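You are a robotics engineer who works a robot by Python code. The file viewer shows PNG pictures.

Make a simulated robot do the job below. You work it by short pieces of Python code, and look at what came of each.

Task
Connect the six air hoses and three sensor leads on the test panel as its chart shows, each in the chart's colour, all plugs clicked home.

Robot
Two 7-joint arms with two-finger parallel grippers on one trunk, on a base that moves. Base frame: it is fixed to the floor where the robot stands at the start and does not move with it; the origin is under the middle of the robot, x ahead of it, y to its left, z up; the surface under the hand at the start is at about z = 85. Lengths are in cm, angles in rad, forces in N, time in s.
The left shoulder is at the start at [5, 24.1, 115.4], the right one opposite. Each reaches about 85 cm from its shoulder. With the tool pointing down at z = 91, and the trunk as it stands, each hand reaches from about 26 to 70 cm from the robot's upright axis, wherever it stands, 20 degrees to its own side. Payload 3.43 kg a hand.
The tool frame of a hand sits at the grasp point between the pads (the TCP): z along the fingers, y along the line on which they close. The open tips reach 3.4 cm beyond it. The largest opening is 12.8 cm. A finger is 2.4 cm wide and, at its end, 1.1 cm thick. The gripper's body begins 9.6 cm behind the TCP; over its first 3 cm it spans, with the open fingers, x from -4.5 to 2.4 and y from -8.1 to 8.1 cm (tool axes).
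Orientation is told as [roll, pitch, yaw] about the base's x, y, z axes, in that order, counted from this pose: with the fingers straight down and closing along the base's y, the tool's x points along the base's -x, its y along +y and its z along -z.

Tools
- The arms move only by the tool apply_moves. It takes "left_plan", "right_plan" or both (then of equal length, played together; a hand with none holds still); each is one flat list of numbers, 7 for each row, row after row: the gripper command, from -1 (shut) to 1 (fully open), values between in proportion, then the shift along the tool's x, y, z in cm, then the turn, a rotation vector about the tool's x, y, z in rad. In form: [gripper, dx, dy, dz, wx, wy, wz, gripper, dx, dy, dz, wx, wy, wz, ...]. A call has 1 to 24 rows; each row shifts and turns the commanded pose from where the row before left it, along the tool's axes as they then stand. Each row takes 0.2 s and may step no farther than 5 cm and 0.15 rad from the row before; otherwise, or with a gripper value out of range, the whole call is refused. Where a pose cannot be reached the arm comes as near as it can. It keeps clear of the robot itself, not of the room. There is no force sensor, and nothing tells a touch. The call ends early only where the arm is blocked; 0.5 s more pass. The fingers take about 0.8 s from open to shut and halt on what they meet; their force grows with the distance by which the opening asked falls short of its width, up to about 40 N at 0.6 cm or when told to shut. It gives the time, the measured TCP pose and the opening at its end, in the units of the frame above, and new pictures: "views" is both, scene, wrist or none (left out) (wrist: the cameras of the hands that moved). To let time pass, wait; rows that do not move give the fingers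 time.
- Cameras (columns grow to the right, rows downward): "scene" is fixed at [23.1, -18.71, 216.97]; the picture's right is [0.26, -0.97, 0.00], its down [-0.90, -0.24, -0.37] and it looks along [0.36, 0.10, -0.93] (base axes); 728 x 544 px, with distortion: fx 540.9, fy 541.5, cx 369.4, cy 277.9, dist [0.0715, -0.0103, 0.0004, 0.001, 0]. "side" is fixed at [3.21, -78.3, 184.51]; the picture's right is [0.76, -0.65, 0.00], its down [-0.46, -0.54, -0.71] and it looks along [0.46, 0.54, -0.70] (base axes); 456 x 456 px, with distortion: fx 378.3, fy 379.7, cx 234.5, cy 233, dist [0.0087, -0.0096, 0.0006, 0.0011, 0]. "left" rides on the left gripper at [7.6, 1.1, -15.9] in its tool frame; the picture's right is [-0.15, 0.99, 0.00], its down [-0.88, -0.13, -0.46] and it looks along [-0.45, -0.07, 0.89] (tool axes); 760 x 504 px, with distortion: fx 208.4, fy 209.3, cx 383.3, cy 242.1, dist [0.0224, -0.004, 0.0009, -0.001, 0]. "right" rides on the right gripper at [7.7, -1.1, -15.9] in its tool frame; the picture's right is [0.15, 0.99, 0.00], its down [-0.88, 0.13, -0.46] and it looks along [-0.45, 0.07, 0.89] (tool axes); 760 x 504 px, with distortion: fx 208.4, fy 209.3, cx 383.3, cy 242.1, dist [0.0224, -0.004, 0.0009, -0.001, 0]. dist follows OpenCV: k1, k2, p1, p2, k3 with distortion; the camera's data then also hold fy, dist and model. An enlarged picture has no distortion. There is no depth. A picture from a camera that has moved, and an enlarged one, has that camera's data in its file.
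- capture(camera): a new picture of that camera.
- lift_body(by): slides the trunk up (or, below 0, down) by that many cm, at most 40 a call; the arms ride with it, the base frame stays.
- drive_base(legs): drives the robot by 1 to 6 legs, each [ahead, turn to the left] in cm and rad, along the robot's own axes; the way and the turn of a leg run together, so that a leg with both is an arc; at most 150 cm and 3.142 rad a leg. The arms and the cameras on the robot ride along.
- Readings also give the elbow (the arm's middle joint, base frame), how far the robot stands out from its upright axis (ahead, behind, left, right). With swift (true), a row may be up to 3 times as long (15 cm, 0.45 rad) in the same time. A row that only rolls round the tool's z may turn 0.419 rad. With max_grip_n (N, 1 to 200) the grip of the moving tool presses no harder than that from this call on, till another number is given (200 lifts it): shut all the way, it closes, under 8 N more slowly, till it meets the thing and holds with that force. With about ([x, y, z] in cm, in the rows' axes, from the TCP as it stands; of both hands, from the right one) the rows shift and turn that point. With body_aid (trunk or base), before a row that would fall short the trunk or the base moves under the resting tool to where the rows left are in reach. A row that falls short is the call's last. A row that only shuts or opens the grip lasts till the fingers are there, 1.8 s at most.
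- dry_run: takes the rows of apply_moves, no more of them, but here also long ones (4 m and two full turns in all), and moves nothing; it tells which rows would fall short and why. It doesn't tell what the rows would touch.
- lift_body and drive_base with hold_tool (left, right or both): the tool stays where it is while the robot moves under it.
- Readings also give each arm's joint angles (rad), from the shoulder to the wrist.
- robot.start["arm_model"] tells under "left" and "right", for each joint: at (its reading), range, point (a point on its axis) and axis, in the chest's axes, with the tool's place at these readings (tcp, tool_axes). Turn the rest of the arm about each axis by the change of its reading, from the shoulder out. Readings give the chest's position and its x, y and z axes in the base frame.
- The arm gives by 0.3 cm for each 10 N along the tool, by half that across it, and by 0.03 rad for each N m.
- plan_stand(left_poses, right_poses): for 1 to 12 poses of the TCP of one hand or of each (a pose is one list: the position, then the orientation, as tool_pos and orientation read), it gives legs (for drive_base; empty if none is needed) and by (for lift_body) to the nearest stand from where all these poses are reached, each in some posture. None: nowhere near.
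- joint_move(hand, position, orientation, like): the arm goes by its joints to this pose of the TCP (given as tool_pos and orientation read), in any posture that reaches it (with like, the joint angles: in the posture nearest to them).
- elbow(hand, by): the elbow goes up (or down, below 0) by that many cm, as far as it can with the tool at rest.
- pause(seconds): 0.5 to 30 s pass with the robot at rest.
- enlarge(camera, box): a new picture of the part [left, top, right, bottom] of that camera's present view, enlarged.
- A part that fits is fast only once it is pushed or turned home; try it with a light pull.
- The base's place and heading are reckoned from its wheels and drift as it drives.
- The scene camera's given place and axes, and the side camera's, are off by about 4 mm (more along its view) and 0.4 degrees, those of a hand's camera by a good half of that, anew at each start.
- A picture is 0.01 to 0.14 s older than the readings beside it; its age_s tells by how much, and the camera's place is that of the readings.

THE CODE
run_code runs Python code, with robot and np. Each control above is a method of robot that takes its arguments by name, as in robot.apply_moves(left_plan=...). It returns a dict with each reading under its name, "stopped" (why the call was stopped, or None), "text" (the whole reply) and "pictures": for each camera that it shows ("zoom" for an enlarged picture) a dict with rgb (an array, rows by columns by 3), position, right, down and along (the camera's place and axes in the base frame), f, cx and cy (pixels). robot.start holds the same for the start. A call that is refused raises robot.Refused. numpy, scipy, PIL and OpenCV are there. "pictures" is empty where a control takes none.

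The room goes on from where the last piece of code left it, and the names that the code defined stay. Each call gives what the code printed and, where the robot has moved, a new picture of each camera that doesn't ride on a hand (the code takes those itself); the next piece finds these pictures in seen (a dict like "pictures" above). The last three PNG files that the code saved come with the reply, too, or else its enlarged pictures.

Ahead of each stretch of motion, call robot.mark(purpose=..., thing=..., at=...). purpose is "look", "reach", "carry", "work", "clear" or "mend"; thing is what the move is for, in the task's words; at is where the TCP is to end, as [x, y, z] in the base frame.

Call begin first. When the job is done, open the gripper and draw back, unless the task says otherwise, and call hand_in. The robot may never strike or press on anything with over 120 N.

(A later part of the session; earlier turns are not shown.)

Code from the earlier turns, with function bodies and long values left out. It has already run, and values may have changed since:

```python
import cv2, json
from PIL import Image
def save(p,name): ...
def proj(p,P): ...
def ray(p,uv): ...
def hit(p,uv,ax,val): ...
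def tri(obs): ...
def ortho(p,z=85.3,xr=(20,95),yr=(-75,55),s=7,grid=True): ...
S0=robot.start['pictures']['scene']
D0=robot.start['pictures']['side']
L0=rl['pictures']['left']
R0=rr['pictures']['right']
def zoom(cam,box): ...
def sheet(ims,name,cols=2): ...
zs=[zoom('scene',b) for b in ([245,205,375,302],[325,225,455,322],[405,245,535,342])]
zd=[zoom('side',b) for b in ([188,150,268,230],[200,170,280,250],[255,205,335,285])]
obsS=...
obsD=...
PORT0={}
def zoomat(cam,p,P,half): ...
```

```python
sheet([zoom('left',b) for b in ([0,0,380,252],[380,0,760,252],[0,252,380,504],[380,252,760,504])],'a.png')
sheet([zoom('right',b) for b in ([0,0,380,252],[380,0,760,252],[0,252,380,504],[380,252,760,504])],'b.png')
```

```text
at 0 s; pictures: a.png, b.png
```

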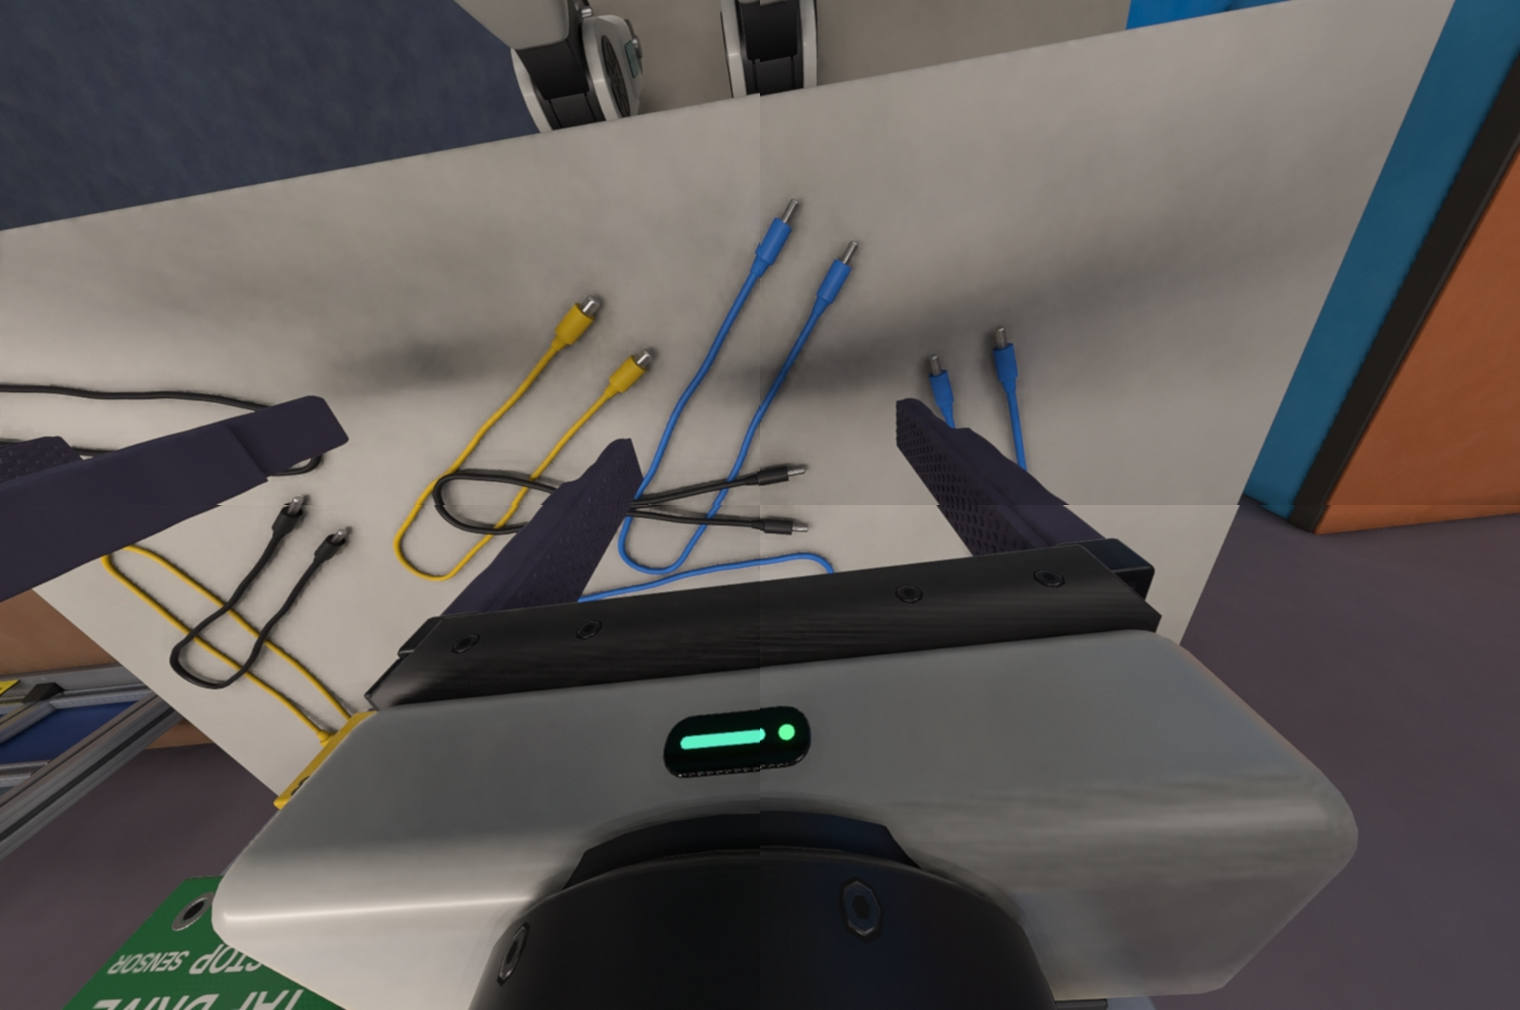

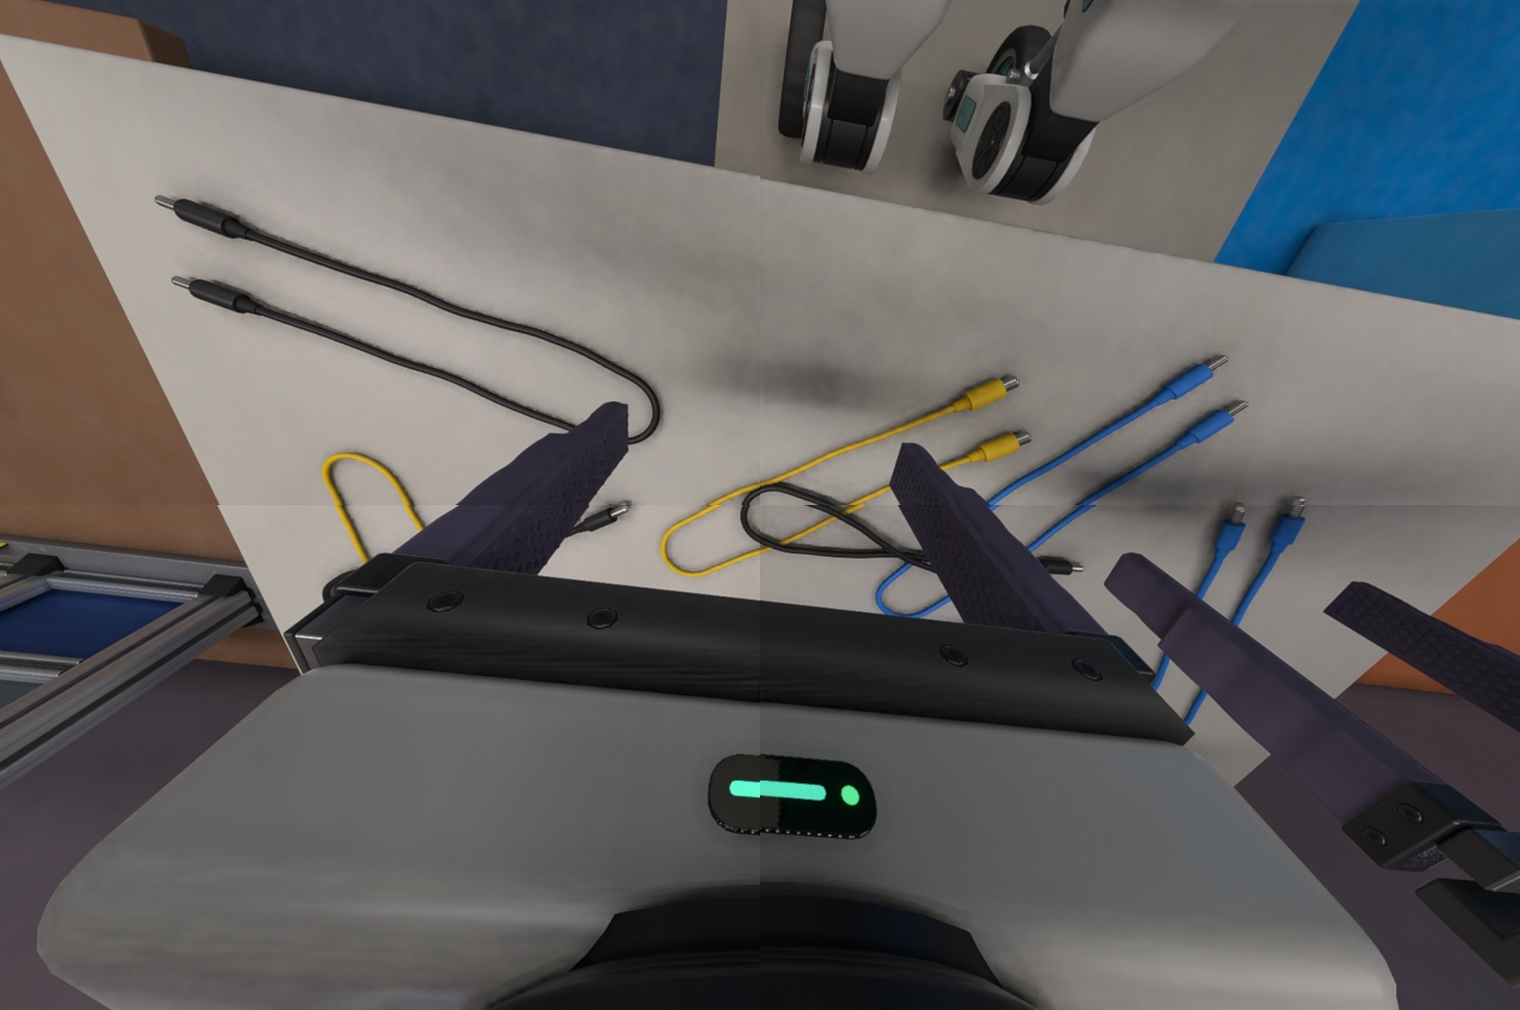

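```python
zz=[zoomat('side',D0,P,30) for P in ([43.3,1.3,99],[39.3,-13.6,99],[43.3,14.1,99])]+[zoomat('side',D0,[43,8,112],45)]
sheet(zz,'a.png')
zf=[zoomat('right',R0,[43.3,1.3,98],50),zoomat('right',R0,[43.3,14.1,98],50),zoomat('left',L0,[39.3,-13.6,98],50),zoomat('left',L0,[43.3,14.1,98],50)]
sheet(zf,'b.png')
```

```text
at 0 s; pictures: a.png, b.png
```

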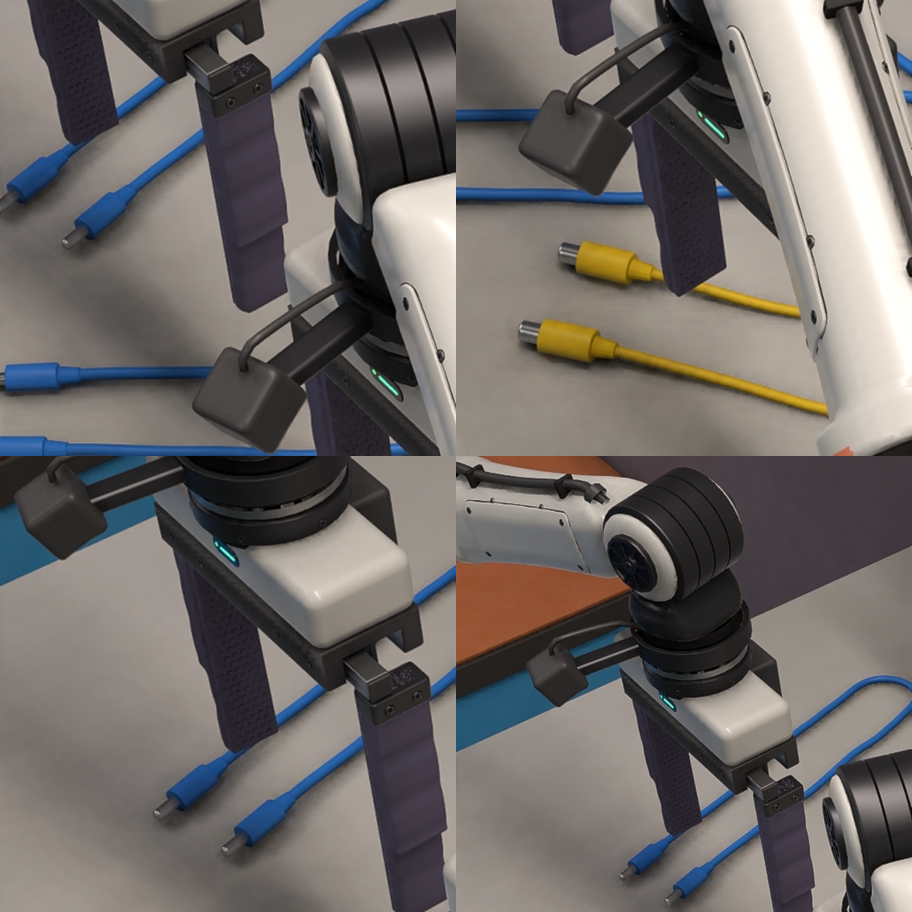

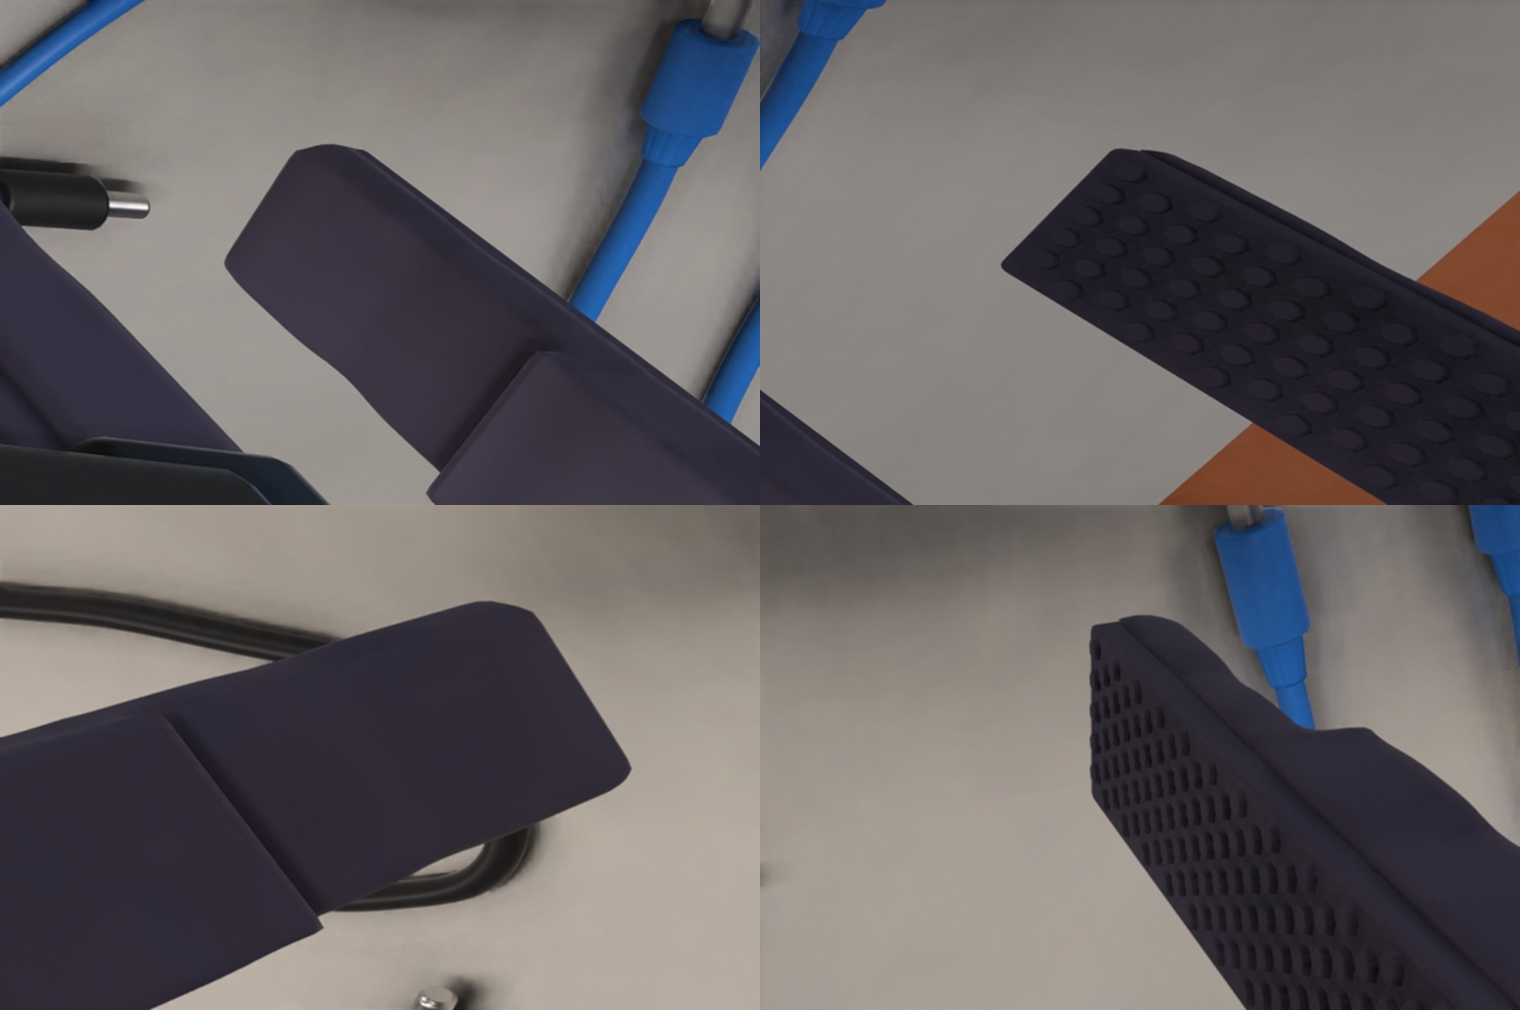

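```python
za=[zoom('scene',b) for b in ([190,90,320,187],[500,160,630,257],[230,447,380,544])]
zb=[zoom('side',b) for b in ([180,50,260,130],[310,115,390,195],[40,330,166,456],[305,240,425,360],[70,200,190,320],[230,356,330,456])]
sheet(za,'a.png'); sheet(zb,'b.png',3)
```

```text
at 0 s; pictures: a.png, b.png
```

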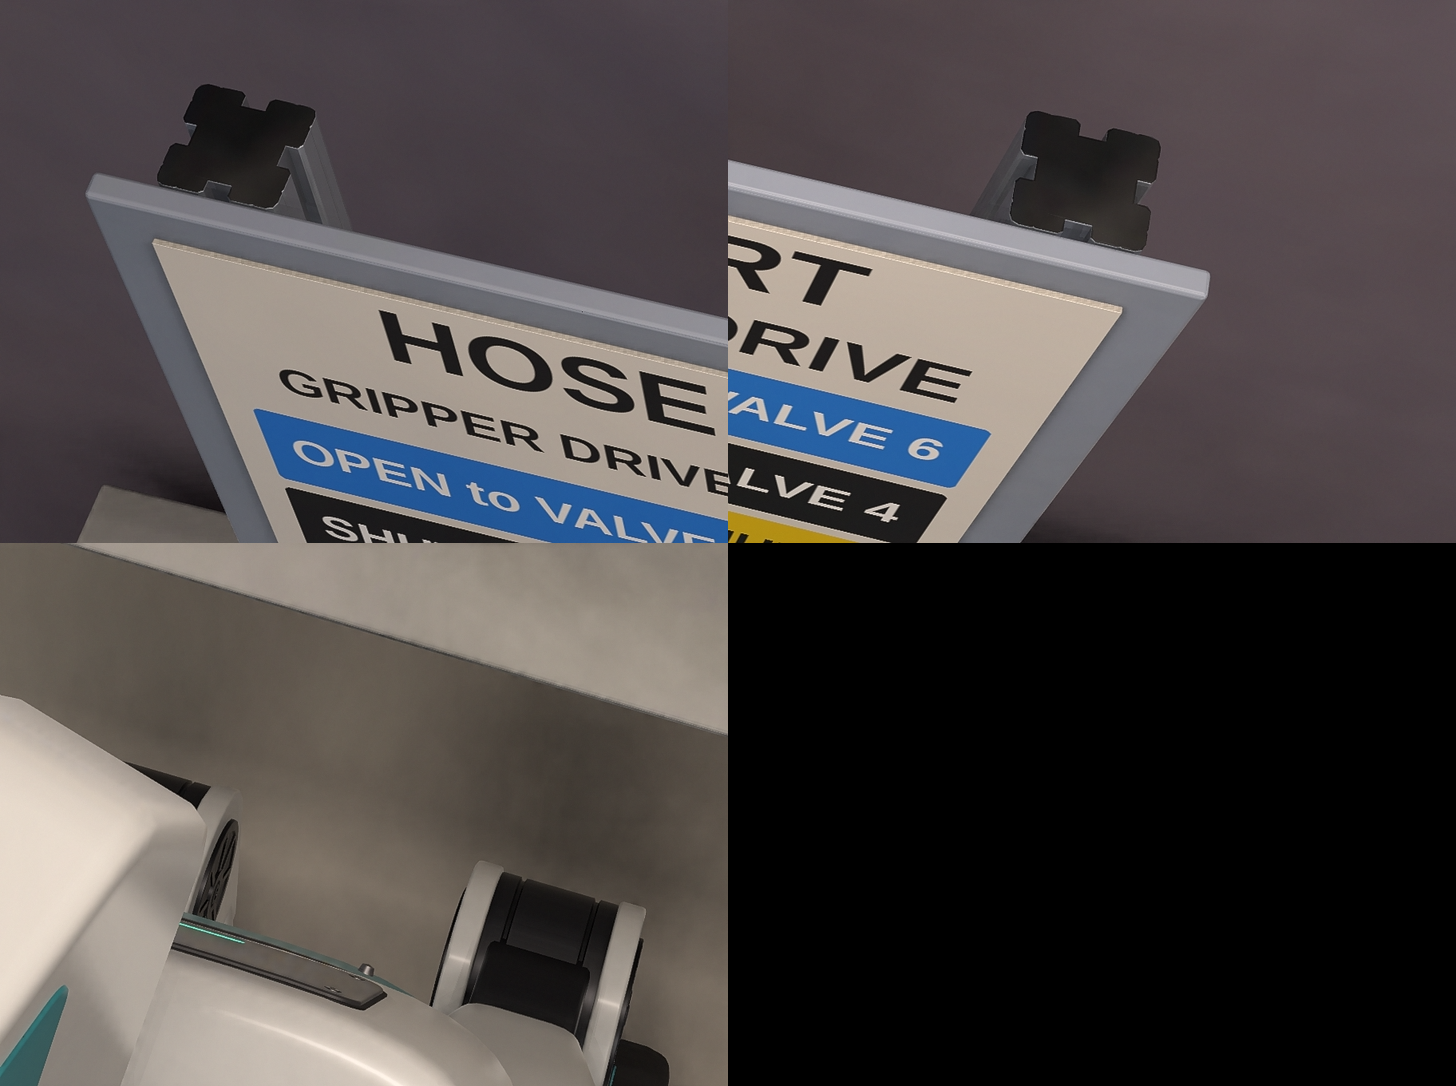

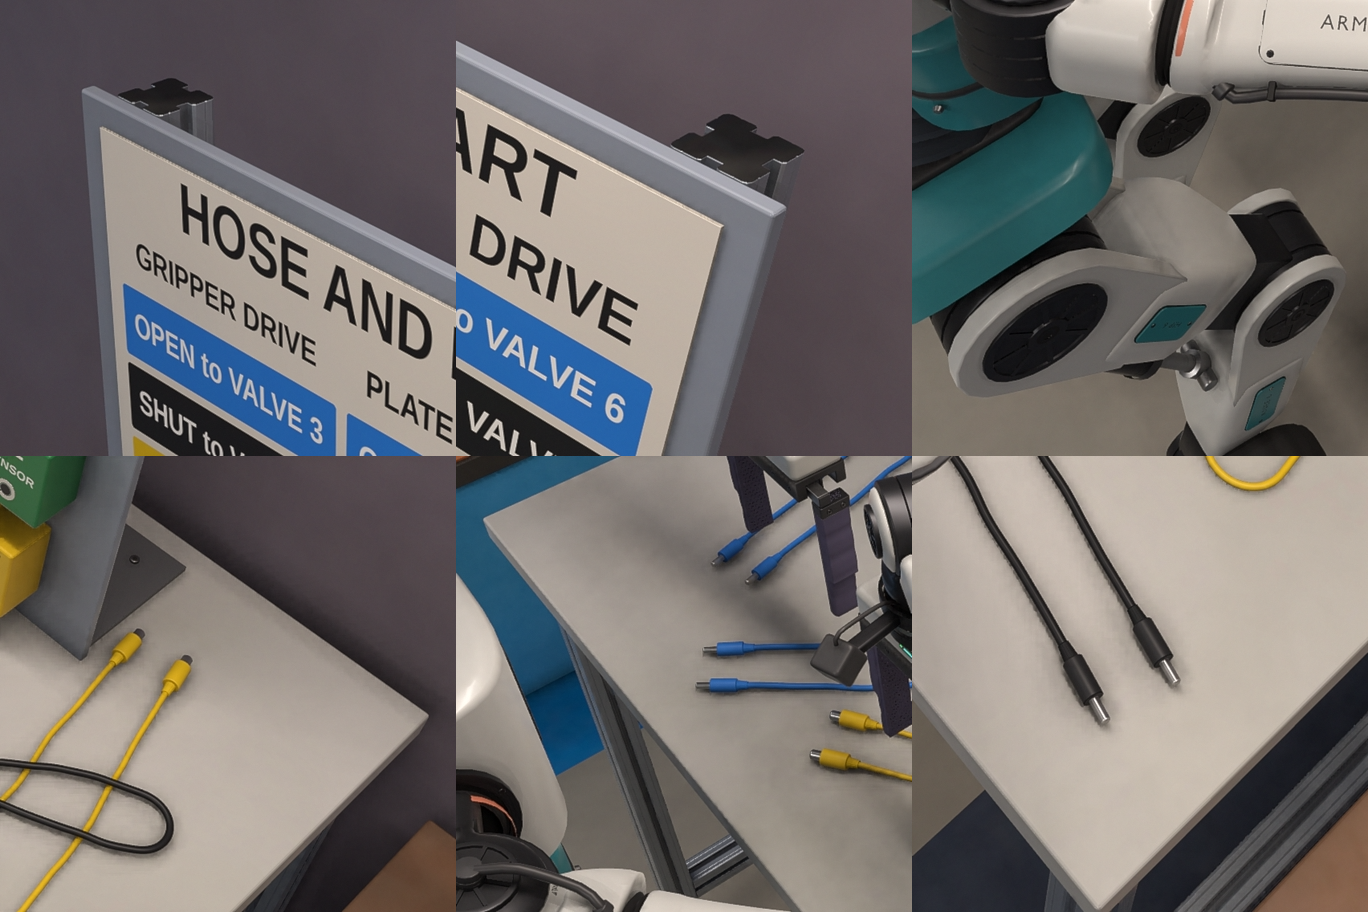

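```python
print('chart TL',tri([(za[0],(153,242)),(zb[0],(101,129))]))
print('chart TR',tri([(za[1],(1121-728,312)),(zb[1],(720-456,226))]))
print('board TL',tri([(za[0],(87,195)),(zb[0],(82,91))]))
print('board TR',tri([(za[1],(1206-728,294)),(zb[1],(774-456,214))]))
print('knee',tri([(za[2],(645,908-543)),(zb[2],(1343-912,268))]))
print('chest front', hit(za[2],(385,992-543),2,115),hit(za[2],(385,992-543),2,90), 'head',hit(za[2],(203,810-543),2,150))
print('table FR far',hit(zb[3],(428,715-456),2,85),'near L',hit(zb[4],(485-456,520-456),2,85),'near R',hit(zb[5],(1106-912,900-456),2,85))
zl=zoomat('left',L0,[36,11,85.6],60)
for uv in [(1122-760,42),(1080-760,112),(1020-760,234),(996-760,280),(1054-760,98),(1107-760,127),(1074-760,100),(1096-760,113)]:
    print(hit(zl,uv,2,85.65))
zl2=zoomat('left',L0,[39,-3,85.6],60)
for uv in [(1113-760,607-504),(1086-760,647-504),(1021-760,729-504),(992-760,760-504),(1057-760,621-504),(1115-760,672-504),(1070-760,632-504),(1107-760,661-504)]:
    print(hit(zl2,uv,2,85.8))
```

```text
chart TL (array([ 74.96,  24.09, 134.47]), [array([-4.1,  4.9]), array([ 3.4, -1.6])])
chart TR (array([ 73.87, -39.57, 135.48]), [array([-9.8,  8.9]), array([ 9. , -4.8])])
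board TL (array([ 75.16,  26.  , 136.  ]), [array([-4.1,  5. ]), array([ 3.4, -1.6])])
board TR (array([ 74.24, -41.55, 136.88]), [array([-10.6,   9.4]), array([ 9.6, -5.2])])
knee (array([ 17.91, -18.  ,  39.98]), [array([-1.8,  3. ]), array([ 1.9, -0.7])])
chest front [ 15.25 -10.28 115.  ] [13.33 -8.21 90.  ] head [ 20.54  -7.88 150.  ]
table FR far [ 90.   -64.11  85.  ] near L [27.46 44.43 85.  ] near R [ 27.4  -63.69  85.  ]
[32.35 10.99 85.65]
[33.37 10.05 85.65]
[35.27  8.59 85.65]
[36.02  7.98 85.65]
[33.06  9.58 85.65]
[33.69 10.54 85.65]
[33.15  9.96 85.65]
[33.43 10.36 85.65]
[35.92 -2.56 85.8 ]
[36.58 -3.38 85.8 ]
[37.97 -5.33 85.8 ]
[38.5 -6.2 85.8]
[36.01 -3.81 85.8 ]
[37.15 -2.93 85.8 ]
[36.25 -3.61 85.8 ]
[36.91 -3.03 85.8 ]
at 0 s; pictures: 058_zoom.png, 059_zoom.png
```

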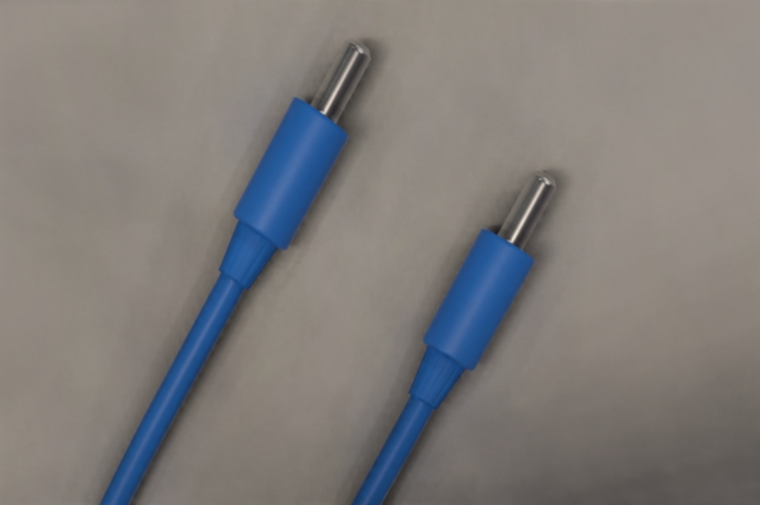

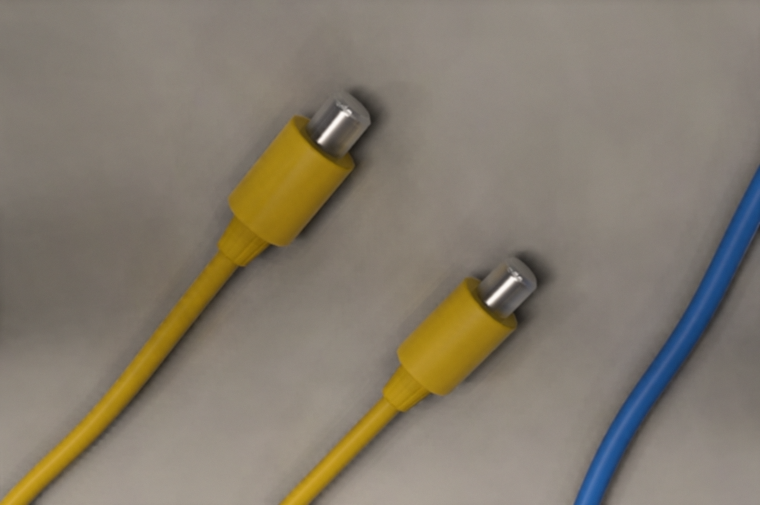

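```python
from scipy.spatial.transform import Rotation as Rot, Slerp
from scipy.optimize import least_squares
from scipy.ndimage import map_coordinates, gaussian_filter
DIM={'h':dict(rb=0.58,Lb=2.4,rt=0.25,Lt=1.4,r1=0.43,r2=0.30,Lr=1.0),'s':dict(rb=0.73,Lb=2.4,rt=0.43,Lt=1.1,r1=0.50,r2=0.33,Lr=1.0)}
def kind(col): return 's' if col=='y' else 'h'
def axv(yaw,pit=0): return np.array([np.cos(yaw)*np.cos(pit),np.sin(yaw)*np.cos(pit),np.sin(pit)])
def basis(a):
    u=np.cross([0,0,1.],a); u/=np.linalg.norm(u); return u,np.cross(a,u)
def parts(d): return {'body':(-d['Lb'],0,d['rb'],d['rb']),'rel':(-d['Lb']-d['Lr'],-d['Lb'],d['r2'],d['r1']),'tip':(0,d['Lt'],d['rt'],d['rt'])}
def hull(p,F,a,pt):
    u,v=basis(a); ph=np.linspace(0,2*np.pi,48); c=np.outer(np.cos(ph),u)+np.outer(np.sin(ph),v)
    return cv2.convexHull(proj(p,np.vstack([F+a*pt[0]+c*pt[2],F+a*pt[1]+c*pt[3]])).astype(np.float32))
def contour(p,F,a,d,use=('body','rel')):
    # returns local coords (s,cu,cv), image normals, part names
    u,v=basis(a); C=p['position']; PT=parts(d); H={k:hull(p,F,a,PT[k]) for k in PT}; out=[]
    w=C-F; wu,wv=w@u,w@v; rho=np.hypot(wu,wv); ph0=np.arctan2(wv,wu)
    for k in use:
        s0,s1,ra,rb=PT[k]; cen=proj(p,F+a*(s0+s1)/2); cand=[]
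        for sg in (1,-1):
            ph=ph0+sg*np.arccos(min(ra/rho,0.99))
            for t in np.linspace(0.1,0.85 if k=='tip' else 0.9,16 if k=='body' else 9):
                r=ra+(rb-ra)*t; cand.append(((s0+(s1-s0)*t,r*np.cos(ph),r*np.sin(ph)),(s1-s0,(rb-ra)*np.cos(ph),(rb-ra)*np.sin(ph))))
        if k=='body':
            for s,r,cn in ((s0,ra,-1),(s1,rb,1)):
                for ph in np.linspace(0,2*np.pi,48,endpoint=False):
                    n=u*np.cos(ph)+v*np.sin(ph); P=F+a*s+n*r
                    if (n@(C-P)>0)!=(cn*a@(C-P)>0): cand.append(((s,r*np.cos(ph),r*np.sin(ph)),(0,-np.sin(ph),np.cos(ph))))
        B=np.array([a,u,v])
        for l,t in cand:
            P=F+np.array(l)@B; q=proj(p,P); q2=proj(p,P+0.01*np.array(t)@B); tt=q2-q
            if np.linalg.norm(tt)<1e-9: continue
            n=np.array([tt[1],-tt[0]])/np.linalg.norm(tt)
            if n@(q-cen)<0: n=-n
            if any(cv2.pointPolygonTest(H[j],(float(q[0]),float(q[1])),True)>-2 for j in H if j!=k): continue
            out.append((l,n,k))
    return np.array([o[0] for o in out]),np.array([o[1] for o in out]),np.array([o[2] for o in out])
def feat(rgb,col):
    f=rgb.astype(float); s=f.sum(-1)+30
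    if col=='b': g=(f[...,2]-f[...,0])/s*300
    elif col=='y': g=((f[...,0]+f[...,1])/2-f[...,2])/s*400
    else: g=-np.log(s)*100
    return gaussian_filter(g,0.8)
def edges(g,q,n,W,absg=False):
    ts=np.arange(-W-1,W+1.01,0.5); pts=q[:,None,:]+n[:,None,:]*ts[None,:,None]
    pr=map_coordinates(g,[pts[...,1],pts[...,0]],order=1,mode='nearest')
    dg=-(pr[:,4:]-pr[:,:-4]); tc=ts[2:-2]
    if absg: dg=np.abs(dg)
    i=np.argmax(dg*np.exp(-0.5*(tc/W)**2),1); i=np.clip(i,1,len(tc)-2); r=np.arange(len(q))
    y0,y1,y2=dg[r,i-1],dg[r,i],dg[r,i+1]; den=y0-2*y1+y2
    off=np.where(den<-1e-9,0.5*(y0-y2)/np.where(den<-1e-9,den,1),0)
    return tc[i]+0.5*np.clip(off,-1,1),y1
def fitplug(p,F,yaw,col,pit=0.,free=('x','y','yaw'),Ws=(14,8,5,3,3),d=None):
    d=d or DIM[kind(col)]; g=feat(p['rgb'],col); x=np.array([*F,yaw,pit],float); idx=[['x','y','z','yaw','pit'].index(k) for k in free]
    for W in Ws:
        a=axv(x[3],x[4]); l,n,_=contour(p,x[:3],a,d)
        def pts(x):
            a=axv(x[3],x[4]); u,v=basis(a); return proj(p,x[:3]+l@np.array([a,u,v]))
        q=pts(x); t,st=edges(g,q,n,W); tgt=q+n*t[:,None]; w=np.clip(st/np.percentile(st,70),0,1)**2
        def res(z):
            y=x.copy(); y[idx]=z; return w*((pts(y)-tgt)*n).sum(1)
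        s=least_squares(res,x[idx],loss='soft_l1',f_scale=max(W/5,0.7)); x[idx]=s.x
    return x,float(np.median(np.abs(s.fun)))
def drawplug(im,p,F,a,col,c=(255,0,0)):
    for k,pt in parts(DIM[kind(col)]).items():
        h=hull(p,np.asarray(F),a,pt); cv2.polylines(im,[np.round(h*16).astype(np.int32)],True,c,1,cv2.LINE_AA,4)
    return im
def coarse(p,F,yaw,col,rng=1.2,ry=0.25):
    # grid search on filled silhouette
    d=DIM[kind(col)]; g=feat(p['rgb'],col); best=(-1e9,)
    l,n,_=contour(p,np.array(F,float),axv(yaw),d); sc=np.linalg.norm(proj(p,np.array(F)+basis(axv(yaw))[0]*0.12)-proj(p,np.array(F,float)))
    for dy in np.arange(-ry,ry+1e-6,0.0625):
        a=axv(yaw+dy); u,v=basis(a); P=(l+[1.2,0,0])@np.array([a,u,v])-1.2*axv(yaw)
        gs=np.arange(-rng,rng+1e-6,0.1); G=np.array([[i,j,0] for i in gs for j in gs])
        q=proj(p,np.array(F)+G[:,None,:]+P[None])
        qi=q-n*sc; qo=q+n*sc
        s=(map_coordinates(g,[qi[...,1],qi[...,0]],order=1,mode='nearest')-map_coordinates(g,[qo[...,1],qo[...,0]],order=1,mode='nearest'))
        s=np.sqrt(np.clip(s,0,None)).mean(1)
        i=np.argmax(s)
        if s[i]>best[0]: best=(s[i],np.array(F)+G[i]-1.2*axv(yaw)+1.2*a,yaw+dy)
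    return best[1],best[2]
def crop(im,p,P,half=110):
    u,v=proj(p,P); return cv2.getRectSubPix(im,(2*half,2*half),(float(u),float(v)))
PL={'bL1':('b',43.3,24.2,190),'bL2':('b',44.3,19.6,190),'bC1':('b',33.4,10.1,142),'bC2':('b',36.3,13.4,142),'yC1':('y',36.6,-3.4,125),'yC2':('y',40.2,-0.8,125),
'kC1':('k',55.3,8.2,78),'kC2':('k',50.4,8.3,92),'bP1':('b',66,-18.3,-87),'bP2':('b',61.4,-18.6,-87),'kR1':('k',50.9,-30.7,127),'kR2':('k',47.7,-32.6,127),
'kN1':('k',38.3,-57,-100),'kN2':('k',33.8,-55.7,-100),'yR1':('y',78.8,-47.8,5),'yR2':('y',78.2,-43.3,5)}
VIS={'scene':['bL1','bC1','bC2','yC1','yC2','kC1','bP1','bP2','kR1','kR2','kN1','yR1'],'side':['bL1','bL2','bC1','bC2','yC1','yC2','bP1','bP2','kR1','kR2','kN1','kN2','yR1','yR2'],
'left':['bL1','bL2','bC1','bC2','yC1','yC2','kC1','kC2','kR1','kR2'],'right':['bL1','bL2','bC1','bC2','yC1','yC2','kC2','kR1','kN1','kN2']}
P0={'scene':S0,'side':D0,'left':L0,'right':R0}; HALF={'scene':60,'side':38,'left':63,'right':63}
FIT0={}; tiles=[]
for cam in VIS:
    for k in VIS[cam]:
        col,x,y,h=PL[k]; F=np.array([x,y,85+DIM[kind(col)]['rb']]); h=np.radians(h)
        z=zoomat(cam,P0[cam],F,HALF[cam]); F1,h1=coarse(z,F,h,col,1.5)
        xx,e=fitplug(z,F1,h1,col,Ws=(5,3,3)); FIT0[cam,k]=(z,xx)
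        print(cam,k,xx[:2],round(np.degrees(xx[3]),1),round(e,2))
        im=crop(drawplug(z['rgb'].copy(),z,xx[:3],axv(xx[3]),col),z,xx[:3]-axv(xx[3]),95); cv2.putText(im,cam+' '+k,(2,12),0,0.45,(255,255,255),1); tiles.append(im)
sheet(tiles,'a.png',8)
```

```text
scene bL1 [43.64 25.  ] 194.8 0.25
scene bC1 [34.09 10.59] 139.6 1.01
scene bC2 [36.88 14.15] 143.2 1.03
scene yC1 [37.32 -3.22] 124.4 0.15
scene yC2 [41.11 -0.57] 122.8 0.09
scene kC1 [56.2   8.57] 76.4 0.29
scene bP1 [ 66.61 -17.54] -84.5 0.81
scene bP2 [ 61.99 -17.91] -84.7 0.88
scene kR1 [ 51.86 -30.74] 122.5 0.81
scene kR2 [ 48.69 -32.63] 126.3 1.06
scene kN1 [ 38.96 -56.81] -103.4 0.33
scene yR1 [ 79.44 -47.62] 12.6 0.24
side bL1 [42.92 23.29] 194.6 0.43
side bL2 [44.15 18.9 ] 194.8 0.44
side bC1 [33.49  9.19] 139.5 0.44
side bC2 [36.24 12.65] 143.1 0.53
side yC1 [36.62 -4.44] 124.4 0.3
side yC2 [40.38 -1.87] 122.7 0.24
side bP1 [ 65.5  -18.64] -84.7 0.52
side bP2 [ 60.95 -18.99] -84.8 0.53
side kR1 [ 50.97 -31.58] 122.8 0.18
side kR2 [ 47.87 -33.44] 126.1 0.25
side kN1 [ 38.22 -57.27] -103.0 0.24
side kN2 [ 33.78 -56.18] -103.0 0.24
side yR1 [ 78.18 -48.33] 12.6 0.28
side yR2 [ 77.33 -43.95] 6.6 0.26
left bL1 [42.85 24.17] 194.3 1.06
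left bL2 [44.05 19.78] 194.6 1.14
left bC1 [33.42 10.06] 140.3 1.16
left bC2 [36.19 13.56] 142.9 1.04
left yC1 [36.51 -3.37] 124.3 0.18
left yC2 [40.24 -0.79] 122.5 0.5
left kC1 [55.05  7.99] 76.5 0.05
left kC2 [50.38  8.21] 92.8 0.1
left kR1 [ 50.59 -30.47] 121.9 0.36
left kR2 [ 47.49 -32.35] 125.5 0.3
right bL1 [43.18 25.21] 195.7 0.26
right bL2 [44.43 20.72] 195.6 0.24
right bC1 [33.57 10.7 ] 140.1 0.33
right bC2 [36.38 14.29] 143.4 0.23
right yC1 [36.81 -3.27] 124.3 0.16
right yC2 [40.63 -0.62] 122.7 0.22
right kC2 [50.75  9.19] 85.8 0.44
right kR1 [ 51.47 -30.94] 122.3 0.35
right kN1 [ 38.43 -57.23] -103.6 0.13
right kN2 [ 33.9  -56.12] -103.7 0.21
at 0 s; pictures: a.png
```

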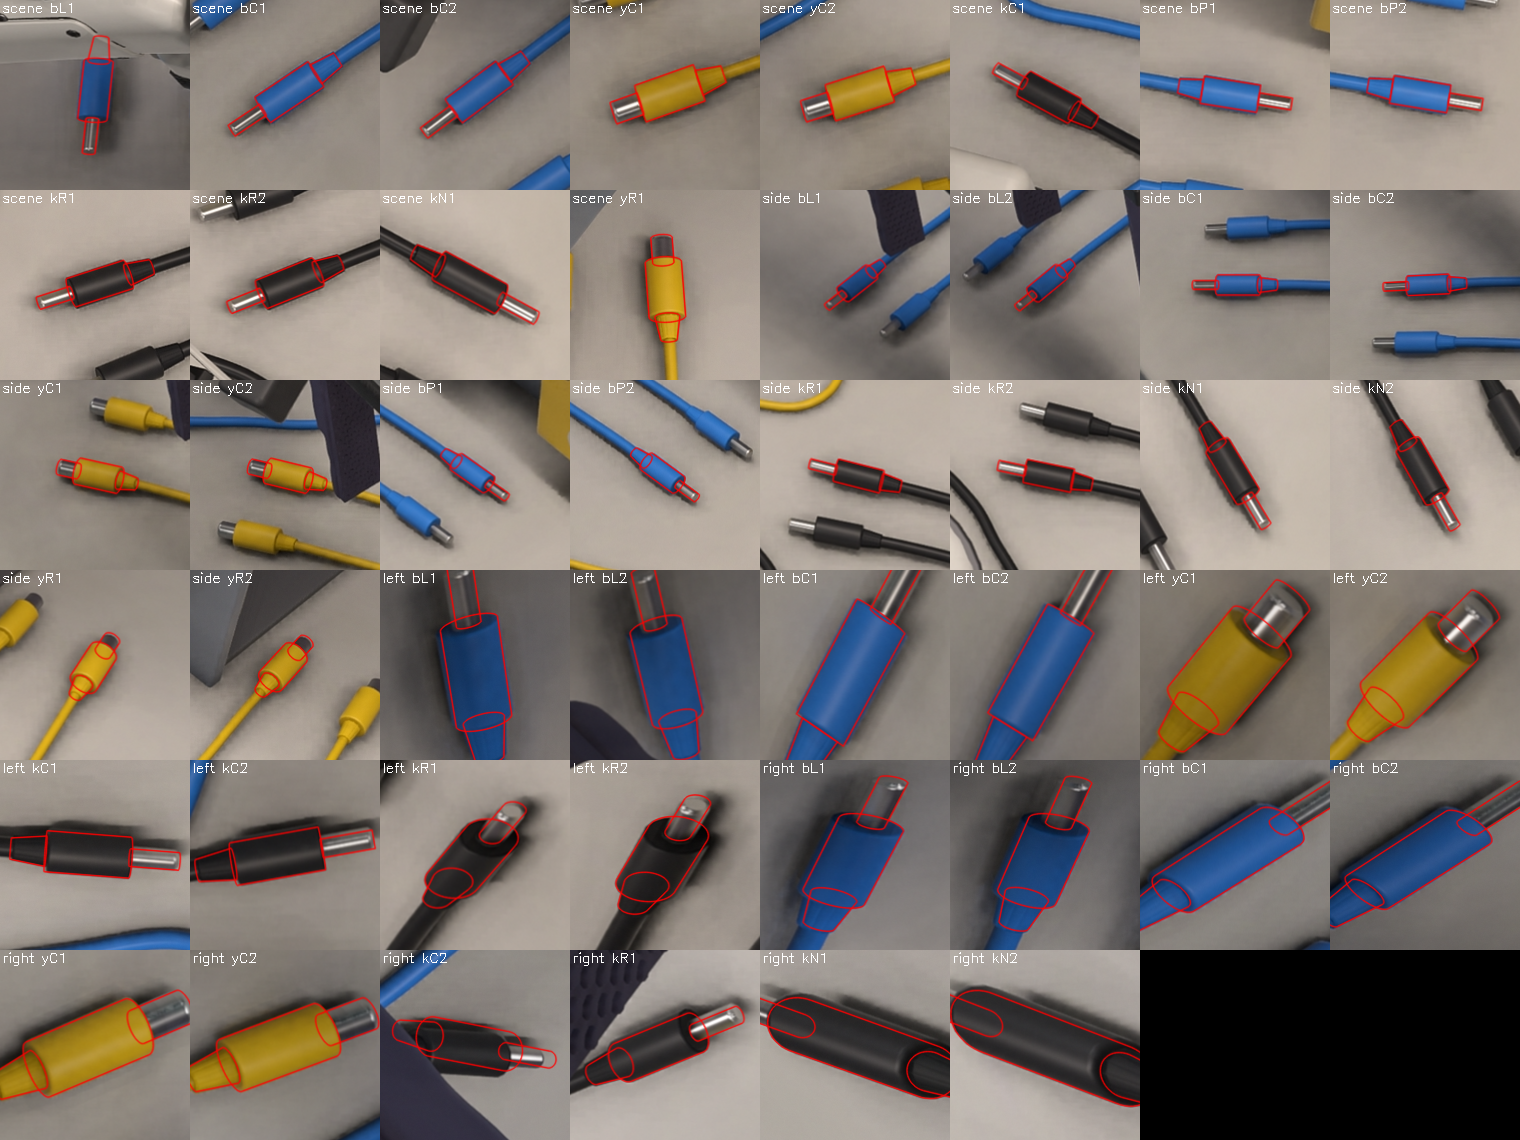

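```python
def corr(p,c):
    # c: shift (3) and rotvec (3) in camera axes (right,down,along)
    M=np.array([p['right'],p['down'],p['along']],float).T; U,_,Vt=np.linalg.svd(M); M=U@Vt
    M2=M@Rot.from_rotvec(c[3:]).as_matrix(); q=dict(p); q['position']=p['position']+M@c[:3]; q['right'],q['down'],q['along']=M2.T; return q
cams=['scene','side','left','right']; pk=list(PL); portk=list(PORT0); UP=portk[:9]
OB=[]
for (cam,k),(z,xx) in FIT0.items():
    if (cam,k) in (('right','kC2'),): continue
    OB.append((cam,k,z,proj(z,xx[:3]-1.2*axv(xx[3]))))
corn={'TL':((za[0],(153,242)),(zb[0],(101,129))),'TR':((za[1],(1121-728,312)),(zb[1],(720-456,226)))}
def unpack(x):
    C={c:x[6*i:6*i+6] for i,c in enumerate(cams)}; o=24; tz=x[o]; o+=1
    pl={k:np.array([x[o+2*i],x[o+2*i+1],tz+(0.75 if k[0]=='y' else 0.6)]) for i,k in enumerate(pk)}; o+=32
    fx,yw,zu,zv,zh=x[o:o+5]; o+=5
    po={k:np.array([fx-yw*(x[o+i]+8),x[o+i],zu if k in UP else (zv if k[0]=='V' else zh)]) for i,k in enumerate(portk)}; o+=18
    cx,cz,y1,y2=x[o:o+4]; co={'TL':np.array([cx-yw*(y1+8),y1,cz]),'TR':np.array([cx-yw*(y2+8),y2,cz])}
    return C,tz,pl,po,co,yw
def res(x):
    C,tz,pl,po,co,yw=unpack(x); r=[]
    for c in cams:
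        s=(0.4,0.4,0.6,0.007,0.007,0.007) if c in('scene','side') else (0.2,0.2,0.3,0.004,0.004,0.004)
        r+=list(C[c]/np.array(s))
    for cam,k,z,uv in OB: r+=list((proj(corr(z,C[cam]),pl[k])-uv)/(1.0 if k[0]!='k' else 1.5))
    for k in portk:
        a=obsS[k];b=obsD[k]
        r+=list((proj(corr(zs[a[0]],C['scene']),po[k])-a[1:])/1.0)+list((proj(corr(zd[b[0]],C['side']),po[k])-b[1:])/1.0)
    for k in corn:
        for cam,(z,uv) in zip(('scene','side'),corn[k]): r+=list((proj(corr(z,C[cam]),co[k])-uv)/1.5)
    return np.array(r)
x0=np.r_[np.zeros(24),85,np.array([[PL[k][1],PL[k][2]] for k in pk]).ravel(),69.4,0,102,89.2,89.5,[PORT0[k][1] for k in portk],74.4,135,24,-39.5]
sol=least_squares(res,x0,loss='soft_l1'); C0,tz,pl0,PORT,co,yw=unpack(sol.x)
cov=np.linalg.inv(sol.jac.T@sol.jac); sd=np.sqrt(np.diag(cov))
print('rms',np.sqrt(np.mean(sol.fun[24:]**2)),'table',tz,sd[24],'yaw',yw,sd[58])
for c in cams: print(c,C0[c][:3],np.degrees(C0[c][3:]))
for k in portk: print(k,PORT[k])
print(co); print({k:pl0[k] for k in pk})
```

```text
rms 0.3980353798005266 table 84.9743601714642 0.4067063743206187 yaw -0.006301398169525228 0.002963629879360358
scene [0.08 0.43 0.48] [-0.1   0.05  0.1 ]
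side [-0.02 -0.08 -0.54] [ 0.28 -0.09  0.01]
left [ 0.09  0.51 -0.34] [ 0.07  0.18 -0.21]
right [-0.01 -0.18  0.36] [-0.17 -0.13  0.05]
OPEN [ 68.35  17.13 103.95]
SHUT [ 68.32  11.41 103.95]
GS [ 68.28   5.66 103.95]
OUT [ 68.23  -2.92 103.95]
BACK [ 68.19  -8.61 103.95]
PS [ 68.15 -14.34 103.95]
POUR [ 68.1  -22.93 103.95]
STOP [ 68.06 -28.66 103.95]
TS [ 68.03 -34.36 103.95]
V1 [68.33 13.89 91.43]
V2 [68.3   9.3  91.43]
V3 [68.27  4.69 91.43]
V4 [68.24  0.11 91.43]
V5 [68.22 -4.52 91.43]
V6 [68.19 -9.13 91.43]
A [ 68.1  -22.64  91.46]
B [ 68.07 -27.66  91.46]
C [ 68.04 -32.69  91.46]
{'TL': array([ 73.25,  22.36, 136.43]), 'TR': array([ 72.86, -39.66, 136.43])}
{'bL1': array([44.36, 24.86, 85.57]), 'bL2': array([45.59, 20.42, 85.57]), 'bC1': array([34.59,  9.42, 85.57]), 'bC2': array([37.43, 13.02, 85.57]), 'yC1': array([37.54, -4.52, 85.72]), 'yC2': array([41.3 , -1.91, 85.72]), 'kC1': array([55.38,  6.97, 85.57]), 'kC2': array([50.97,  7.14, 85.57]), 'bP1': array([ 65.87, -16.65,  85.57]), 'bP2': array([ 61.28, -17.01,  85.57]), 'kR1': array([ 51.94, -31.94,  85.57]), 'kR2': array([ 48.84, -33.82,  85.57]), 'kN1': array([ 38.67, -55.73,  85.57]), 'kN2': array([ 34.2 , -54.61,  85.57]), 'yR1': array([ 77.53, -48.06,  85.72]), 'yR2': array([ 76.66, -43.54,  85.72])}
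at 0 s; pictures: none, as the robot has not moved
```

```python
print({k:robot.start[k] for k in ('left_tool_pos','left_orientation','left_width','right_tool_pos','right_orientation','robot x, y, heading')})
RB=np.diag([-1.,1,-1])
def Rw(yaw,tilt,roll=0): return Rot.from_euler('xyz',[roll,-tilt,yaw]).as_matrix()@RB
def Rread(o): return Rot.from_euler('xyz',o).as_matrix()@RB
def ori(w): return [0.,-w[4],float((w[3]+np.pi)%(2*np.pi)-np.pi)]
AM=robot.start['arm_model']
def fk(hand,q):
    m=AM[hand]; R=np.eye(3); t=np.zeros(3); pts=[]
    for i in range(7):
        p=np.array(m['point'][i]); ax=np.array(m['axis'][i]); ax/=np.linalg.norm(ax); pts.append(R@p+t)
        Ri=Rot.from_rotvec(ax*(q[i]-m['at'][i])).as_matrix(); t=t+R@(p-Ri@p); R=R@Ri
    return R@np.array(m['tcp'])+t,R@np.array(m['tool_axes']).T,np.array(pts)
def ik(hand,w,q0,chest):
    rg=np.array(AM[hand]['range']); R=Rw(w[3],w[4]); q0=np.array(q0)
    def f(q):
        p,Rq,pts=fk(hand,q); return np.r_[p+chest-w[:3],20*Rot.from_matrix(R.T@Rq).as_rotvec(),0.05*(q-q0),0.01*(pts[3][2]+2)]
    s=least_squares(f,np.clip(q0,rg[:,0]+.03,rg[:,1]-.03),bounds=(rg[:,0]+.02,rg[:,1]-.02)); return s.x,np.linalg.norm(s.fun[:6]),fk(hand,s.x)[2]+chest
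TH=np.radians(19); TZ=85.0
DIM['h']['rb']=0.6; DIM['s']['rb']=0.75
def Ftool(col,th=TH,c=0.05,gap=0.35):
    a=np.array([-np.cos(th),0,np.sin(th)]); u=np.array([-np.sin(th),0,-np.cos(th)])
    return np.array([1.2,0,3.4])+a*(2.4*np.cos(th)+gap)+u*(DIM[kind(col)]['rb']-c)
def wfor(F,yaw,col,th=TH,ft=None):
    return np.r_[np.array(F)-Rw(yaw,th)@(Ftool(col,th) if ft is None else ft),yaw,th]
print(Ftool('b'),Ftool('y'))
chest=np.array([7.07,0,115.48])
HD={'bL1':-165,'bL2':-165,'bC1':140,'bC2':143,'yC1':124,'yC2':123,'kC1':76,'kC2':93,'bP1':-85,'bP2':-85,'kR1':122,'kR2':126,'kN1':-103,'kN2':-103,'yR1':12,'yR2':7}
def chain(hand,w):
    q=np.array(AM[hand]['at']); p=np.array(AM[hand]['tcp'])+chest; w0=np.r_[p,0,0]
    for t in np.linspace(0.1,1,10): q,e,pts=ik(hand,w0+(w-w0)*t,q,chest)
    return q,e,pts
for hand,ks in (('left',['bL1','bL2','kC1','kC2','bC1','bC2','bP1']),('right',['bC1','bC2','yC1','yC2','kC1','bP1','kR1','kN1','kN2'])):
    for k in ks:
        h=np.radians(HD[k]); q,e,pts=chain(hand,wfor(pl0[k]+1.2*axv(h),h,k[0])); print(hand,k,q,round(e,2),pts[3])
for hand,ks in (('left',['V1','V3','V4','OPEN','OUT']),('right',['V2','V3','V6','C','GS','SHUT','TS'])):
    for k in ks:
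        q,e,pts=chain(hand,wfor(PORT[k],0,'b')); print(hand,k,q,round(e,2),pts[3])
```

```text
{'left_tool_pos': [43.28, 7.74, 100.05], 'left_orientation': [0.0, 0.0, 0.0], 'left_width': 12.81, 'right_tool_pos': [39.27, -19.99, 100.01], 'right_orientation': [0.0, 0.0, 0.0], 'robot x, y, heading': [-0.16, -0.18, 0.002]}
[-1.46  0.    3.73] [-1.5   0.    3.59]
left bL1 [ 1.46  0.95 -1.57  1.78  1.79 -1.65 -2.04] 0.0 [ 31.68  48.12 113.36]
left bL2 [ 1.48  0.82 -1.59  1.73  1.8  -1.62 -1.96] 0.0 [ 34.66  45.34 113.36]
left kC1 [ 1.51  0.14 -1.63  1.42  1.35 -1.78  2.61] 0.0 [ 42.98  26.34 113.38]
left kC2 [ 1.51  0.15 -1.63  1.5   1.46 -1.82  2.97] 0.0 [ 42.94  26.81 113.37]
left bC1 [-0.37 -0.38 -0.72  2.38 -0.93 -1.99  2.45] 11.88 [ 3.33 11.35 88.55]
left bC2 [-0.01  0.27 -0.4   2.42  0.33 -1.99  2.98] 15.08 [13.67 31.76 85.42]
left bP1 [ 1.48 -0.38 -1.57  0.32  1.75 -1.25 -0.83] 0.72 [ 39.98  10.72 112.99]
right bC1 [ 1.51  0.14 -1.65  1.82  1.72 -1.26 -0.8 ] 0.0 [ 42.98 -26.35 113.31]
right bC2 [ 1.5   0.01 -1.64  1.59  1.77 -1.3  -0.96] 0.0 [ 43.01 -22.37 113.28]
right yC1 [ 1.49  0.66 -1.65  2.13  1.67 -1.25 -0.74] 0.0 [ 37.65 -41.6  113.33]
right yC2 [ 1.5   0.55 -1.64  1.96  1.71 -1.26 -0.78] 0.0 [ 39.41 -38.71 113.32]
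right kC1 [ 1.5   0.25 -1.63  1.52  1.53 -1.17 -0.06] 0.0 [ 42.52 -29.85 113.3 ]
right bP1 [ 1.5   0.18 -1.61  0.98  1.29 -1.71  2.28] 0.0 [ 42.85 -27.71 113.32]
right kR1 [ 1.43  1.06 -1.51  1.49  1.84 -1.55 -1.72] 0.0 [ 28.71 -50.25 113.22]
right kN1 [ 1.24  1.63 -1.41  1.98  1.25 -1.6   2.17] 0.0 [ 12.23 -55.17 115.77]
right kN2 [ 1.7   1.77 -1.84  2.14  1.2  -1.65  2.18] 0.0 [  7.8  -54.86 114.39]
left V1 [ 1.49  0.51 -1.41  1.51  1.21 -1.5   0.98] 0.0 [ 39.95  37.66 113.43]
left V3 [ 1.49  0.26 -1.41  1.36  1.18 -1.53  1.08] 0.0 [ 42.46  30.21 113.44]
left V4 [ 1.49  0.12 -1.41  1.25  1.15 -1.54  1.1 ] 0.0 [ 43.01  25.98 113.45]
left OPEN [ 1.46  0.44 -0.94  1.44  1.09 -1.91  0.78] 0.0 [ 40.71  35.99 113.61]
left OUT [ 1.48 -0.16 -0.83  1.03  0.74 -1.94  0.86] 0.0 [ 42.46  17.84 114.05]
right V2 [ 1.49 -0.2  -1.37  0.89  1.08 -1.53  1.06] 0.0 [ 41.98 -15.92 113.59]
right V3 [ 1.5  -0.03 -1.4   1.09  1.13 -1.54  1.1 ] 0.0 [ 42.93 -21.12 113.51]
right V6 [ 1.49  0.39 -1.41  1.45  1.19 -1.52  1.04] 0.0 [ 41.43 -34.06 113.44]
right C [ 1.44  0.93 -1.35  1.54  1.31 -1.42  0.6 ] 0.0 [ 32.02 -47.84 113.4 ]
right GS [ 1.49 -0.26 -0.79  0.92  0.66 -1.91  0.84] 0.0 [ 41.73 -14.89 114.6 ]
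right SHUT [ 1.74 -0.38 -1.2   0.56  1.12 -1.66  0.9 ] 0.01 [ 39.63 -10.85 120.91]
right TS [ 1.43  0.81 -0.88  1.42  1.19 -1.84  0.45] 0.0 [ 34.6  -45.42 113.64]
at 0 s; pictures: none, as the robot has not moved
```

```python
ST=dict(robot.start)
def upd(r):
    for k,v in r.items():
        if k not in('pictures','text'): ST[k]=v
    return r
def pose(hand): return np.array(ST[hand+'_tool_pos'],float),Rread(ST[hand+'_orientation'])
robot.mark(purpose='reach',thing='hoses and test panel',at=[50.3,7.7,100])
r=upd(robot.drive_base(legs=[[7,0]]))
print(r['text'])
```

```text
time_s: 1.3
left_tool_pos: [50.21, 7.72, 100.01]
left_orientation: [0.0, 0.0, 0.0]
left_width: 12.81
left_joint angles: [1.559, 0.424, -1.295, 1.733, 1.604, -1.84, 1.312]
left_elbow: [40.71, 35.04, 115.8]
right_tool_pos: [45.92, -19.95, 99.94]
right_orientation: [0.0, 0.0, 0.002]
right_width: 12.81
right_joint angles: [1.353, 0.789, -1.023, 2.037, 1.606, -1.988, 1.211]
right_elbow: [34.5, -44.71, 111.29]
trunk travel left (down, up): [-32.5, 7.6]
robot x, y, heading: [6.71, -0.32, -0.003]
stands out: [47.9, 28.0, 41.4, 51.9]
chest position: [6.8, 0.17, 115.34]
chest axes: [[1.0, 0.0002, -0.0003], [-0.0002, 1.0, 0.0], [0.0003, 0.0, 1.0]]
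at 1 s; pictures: scene, side
```

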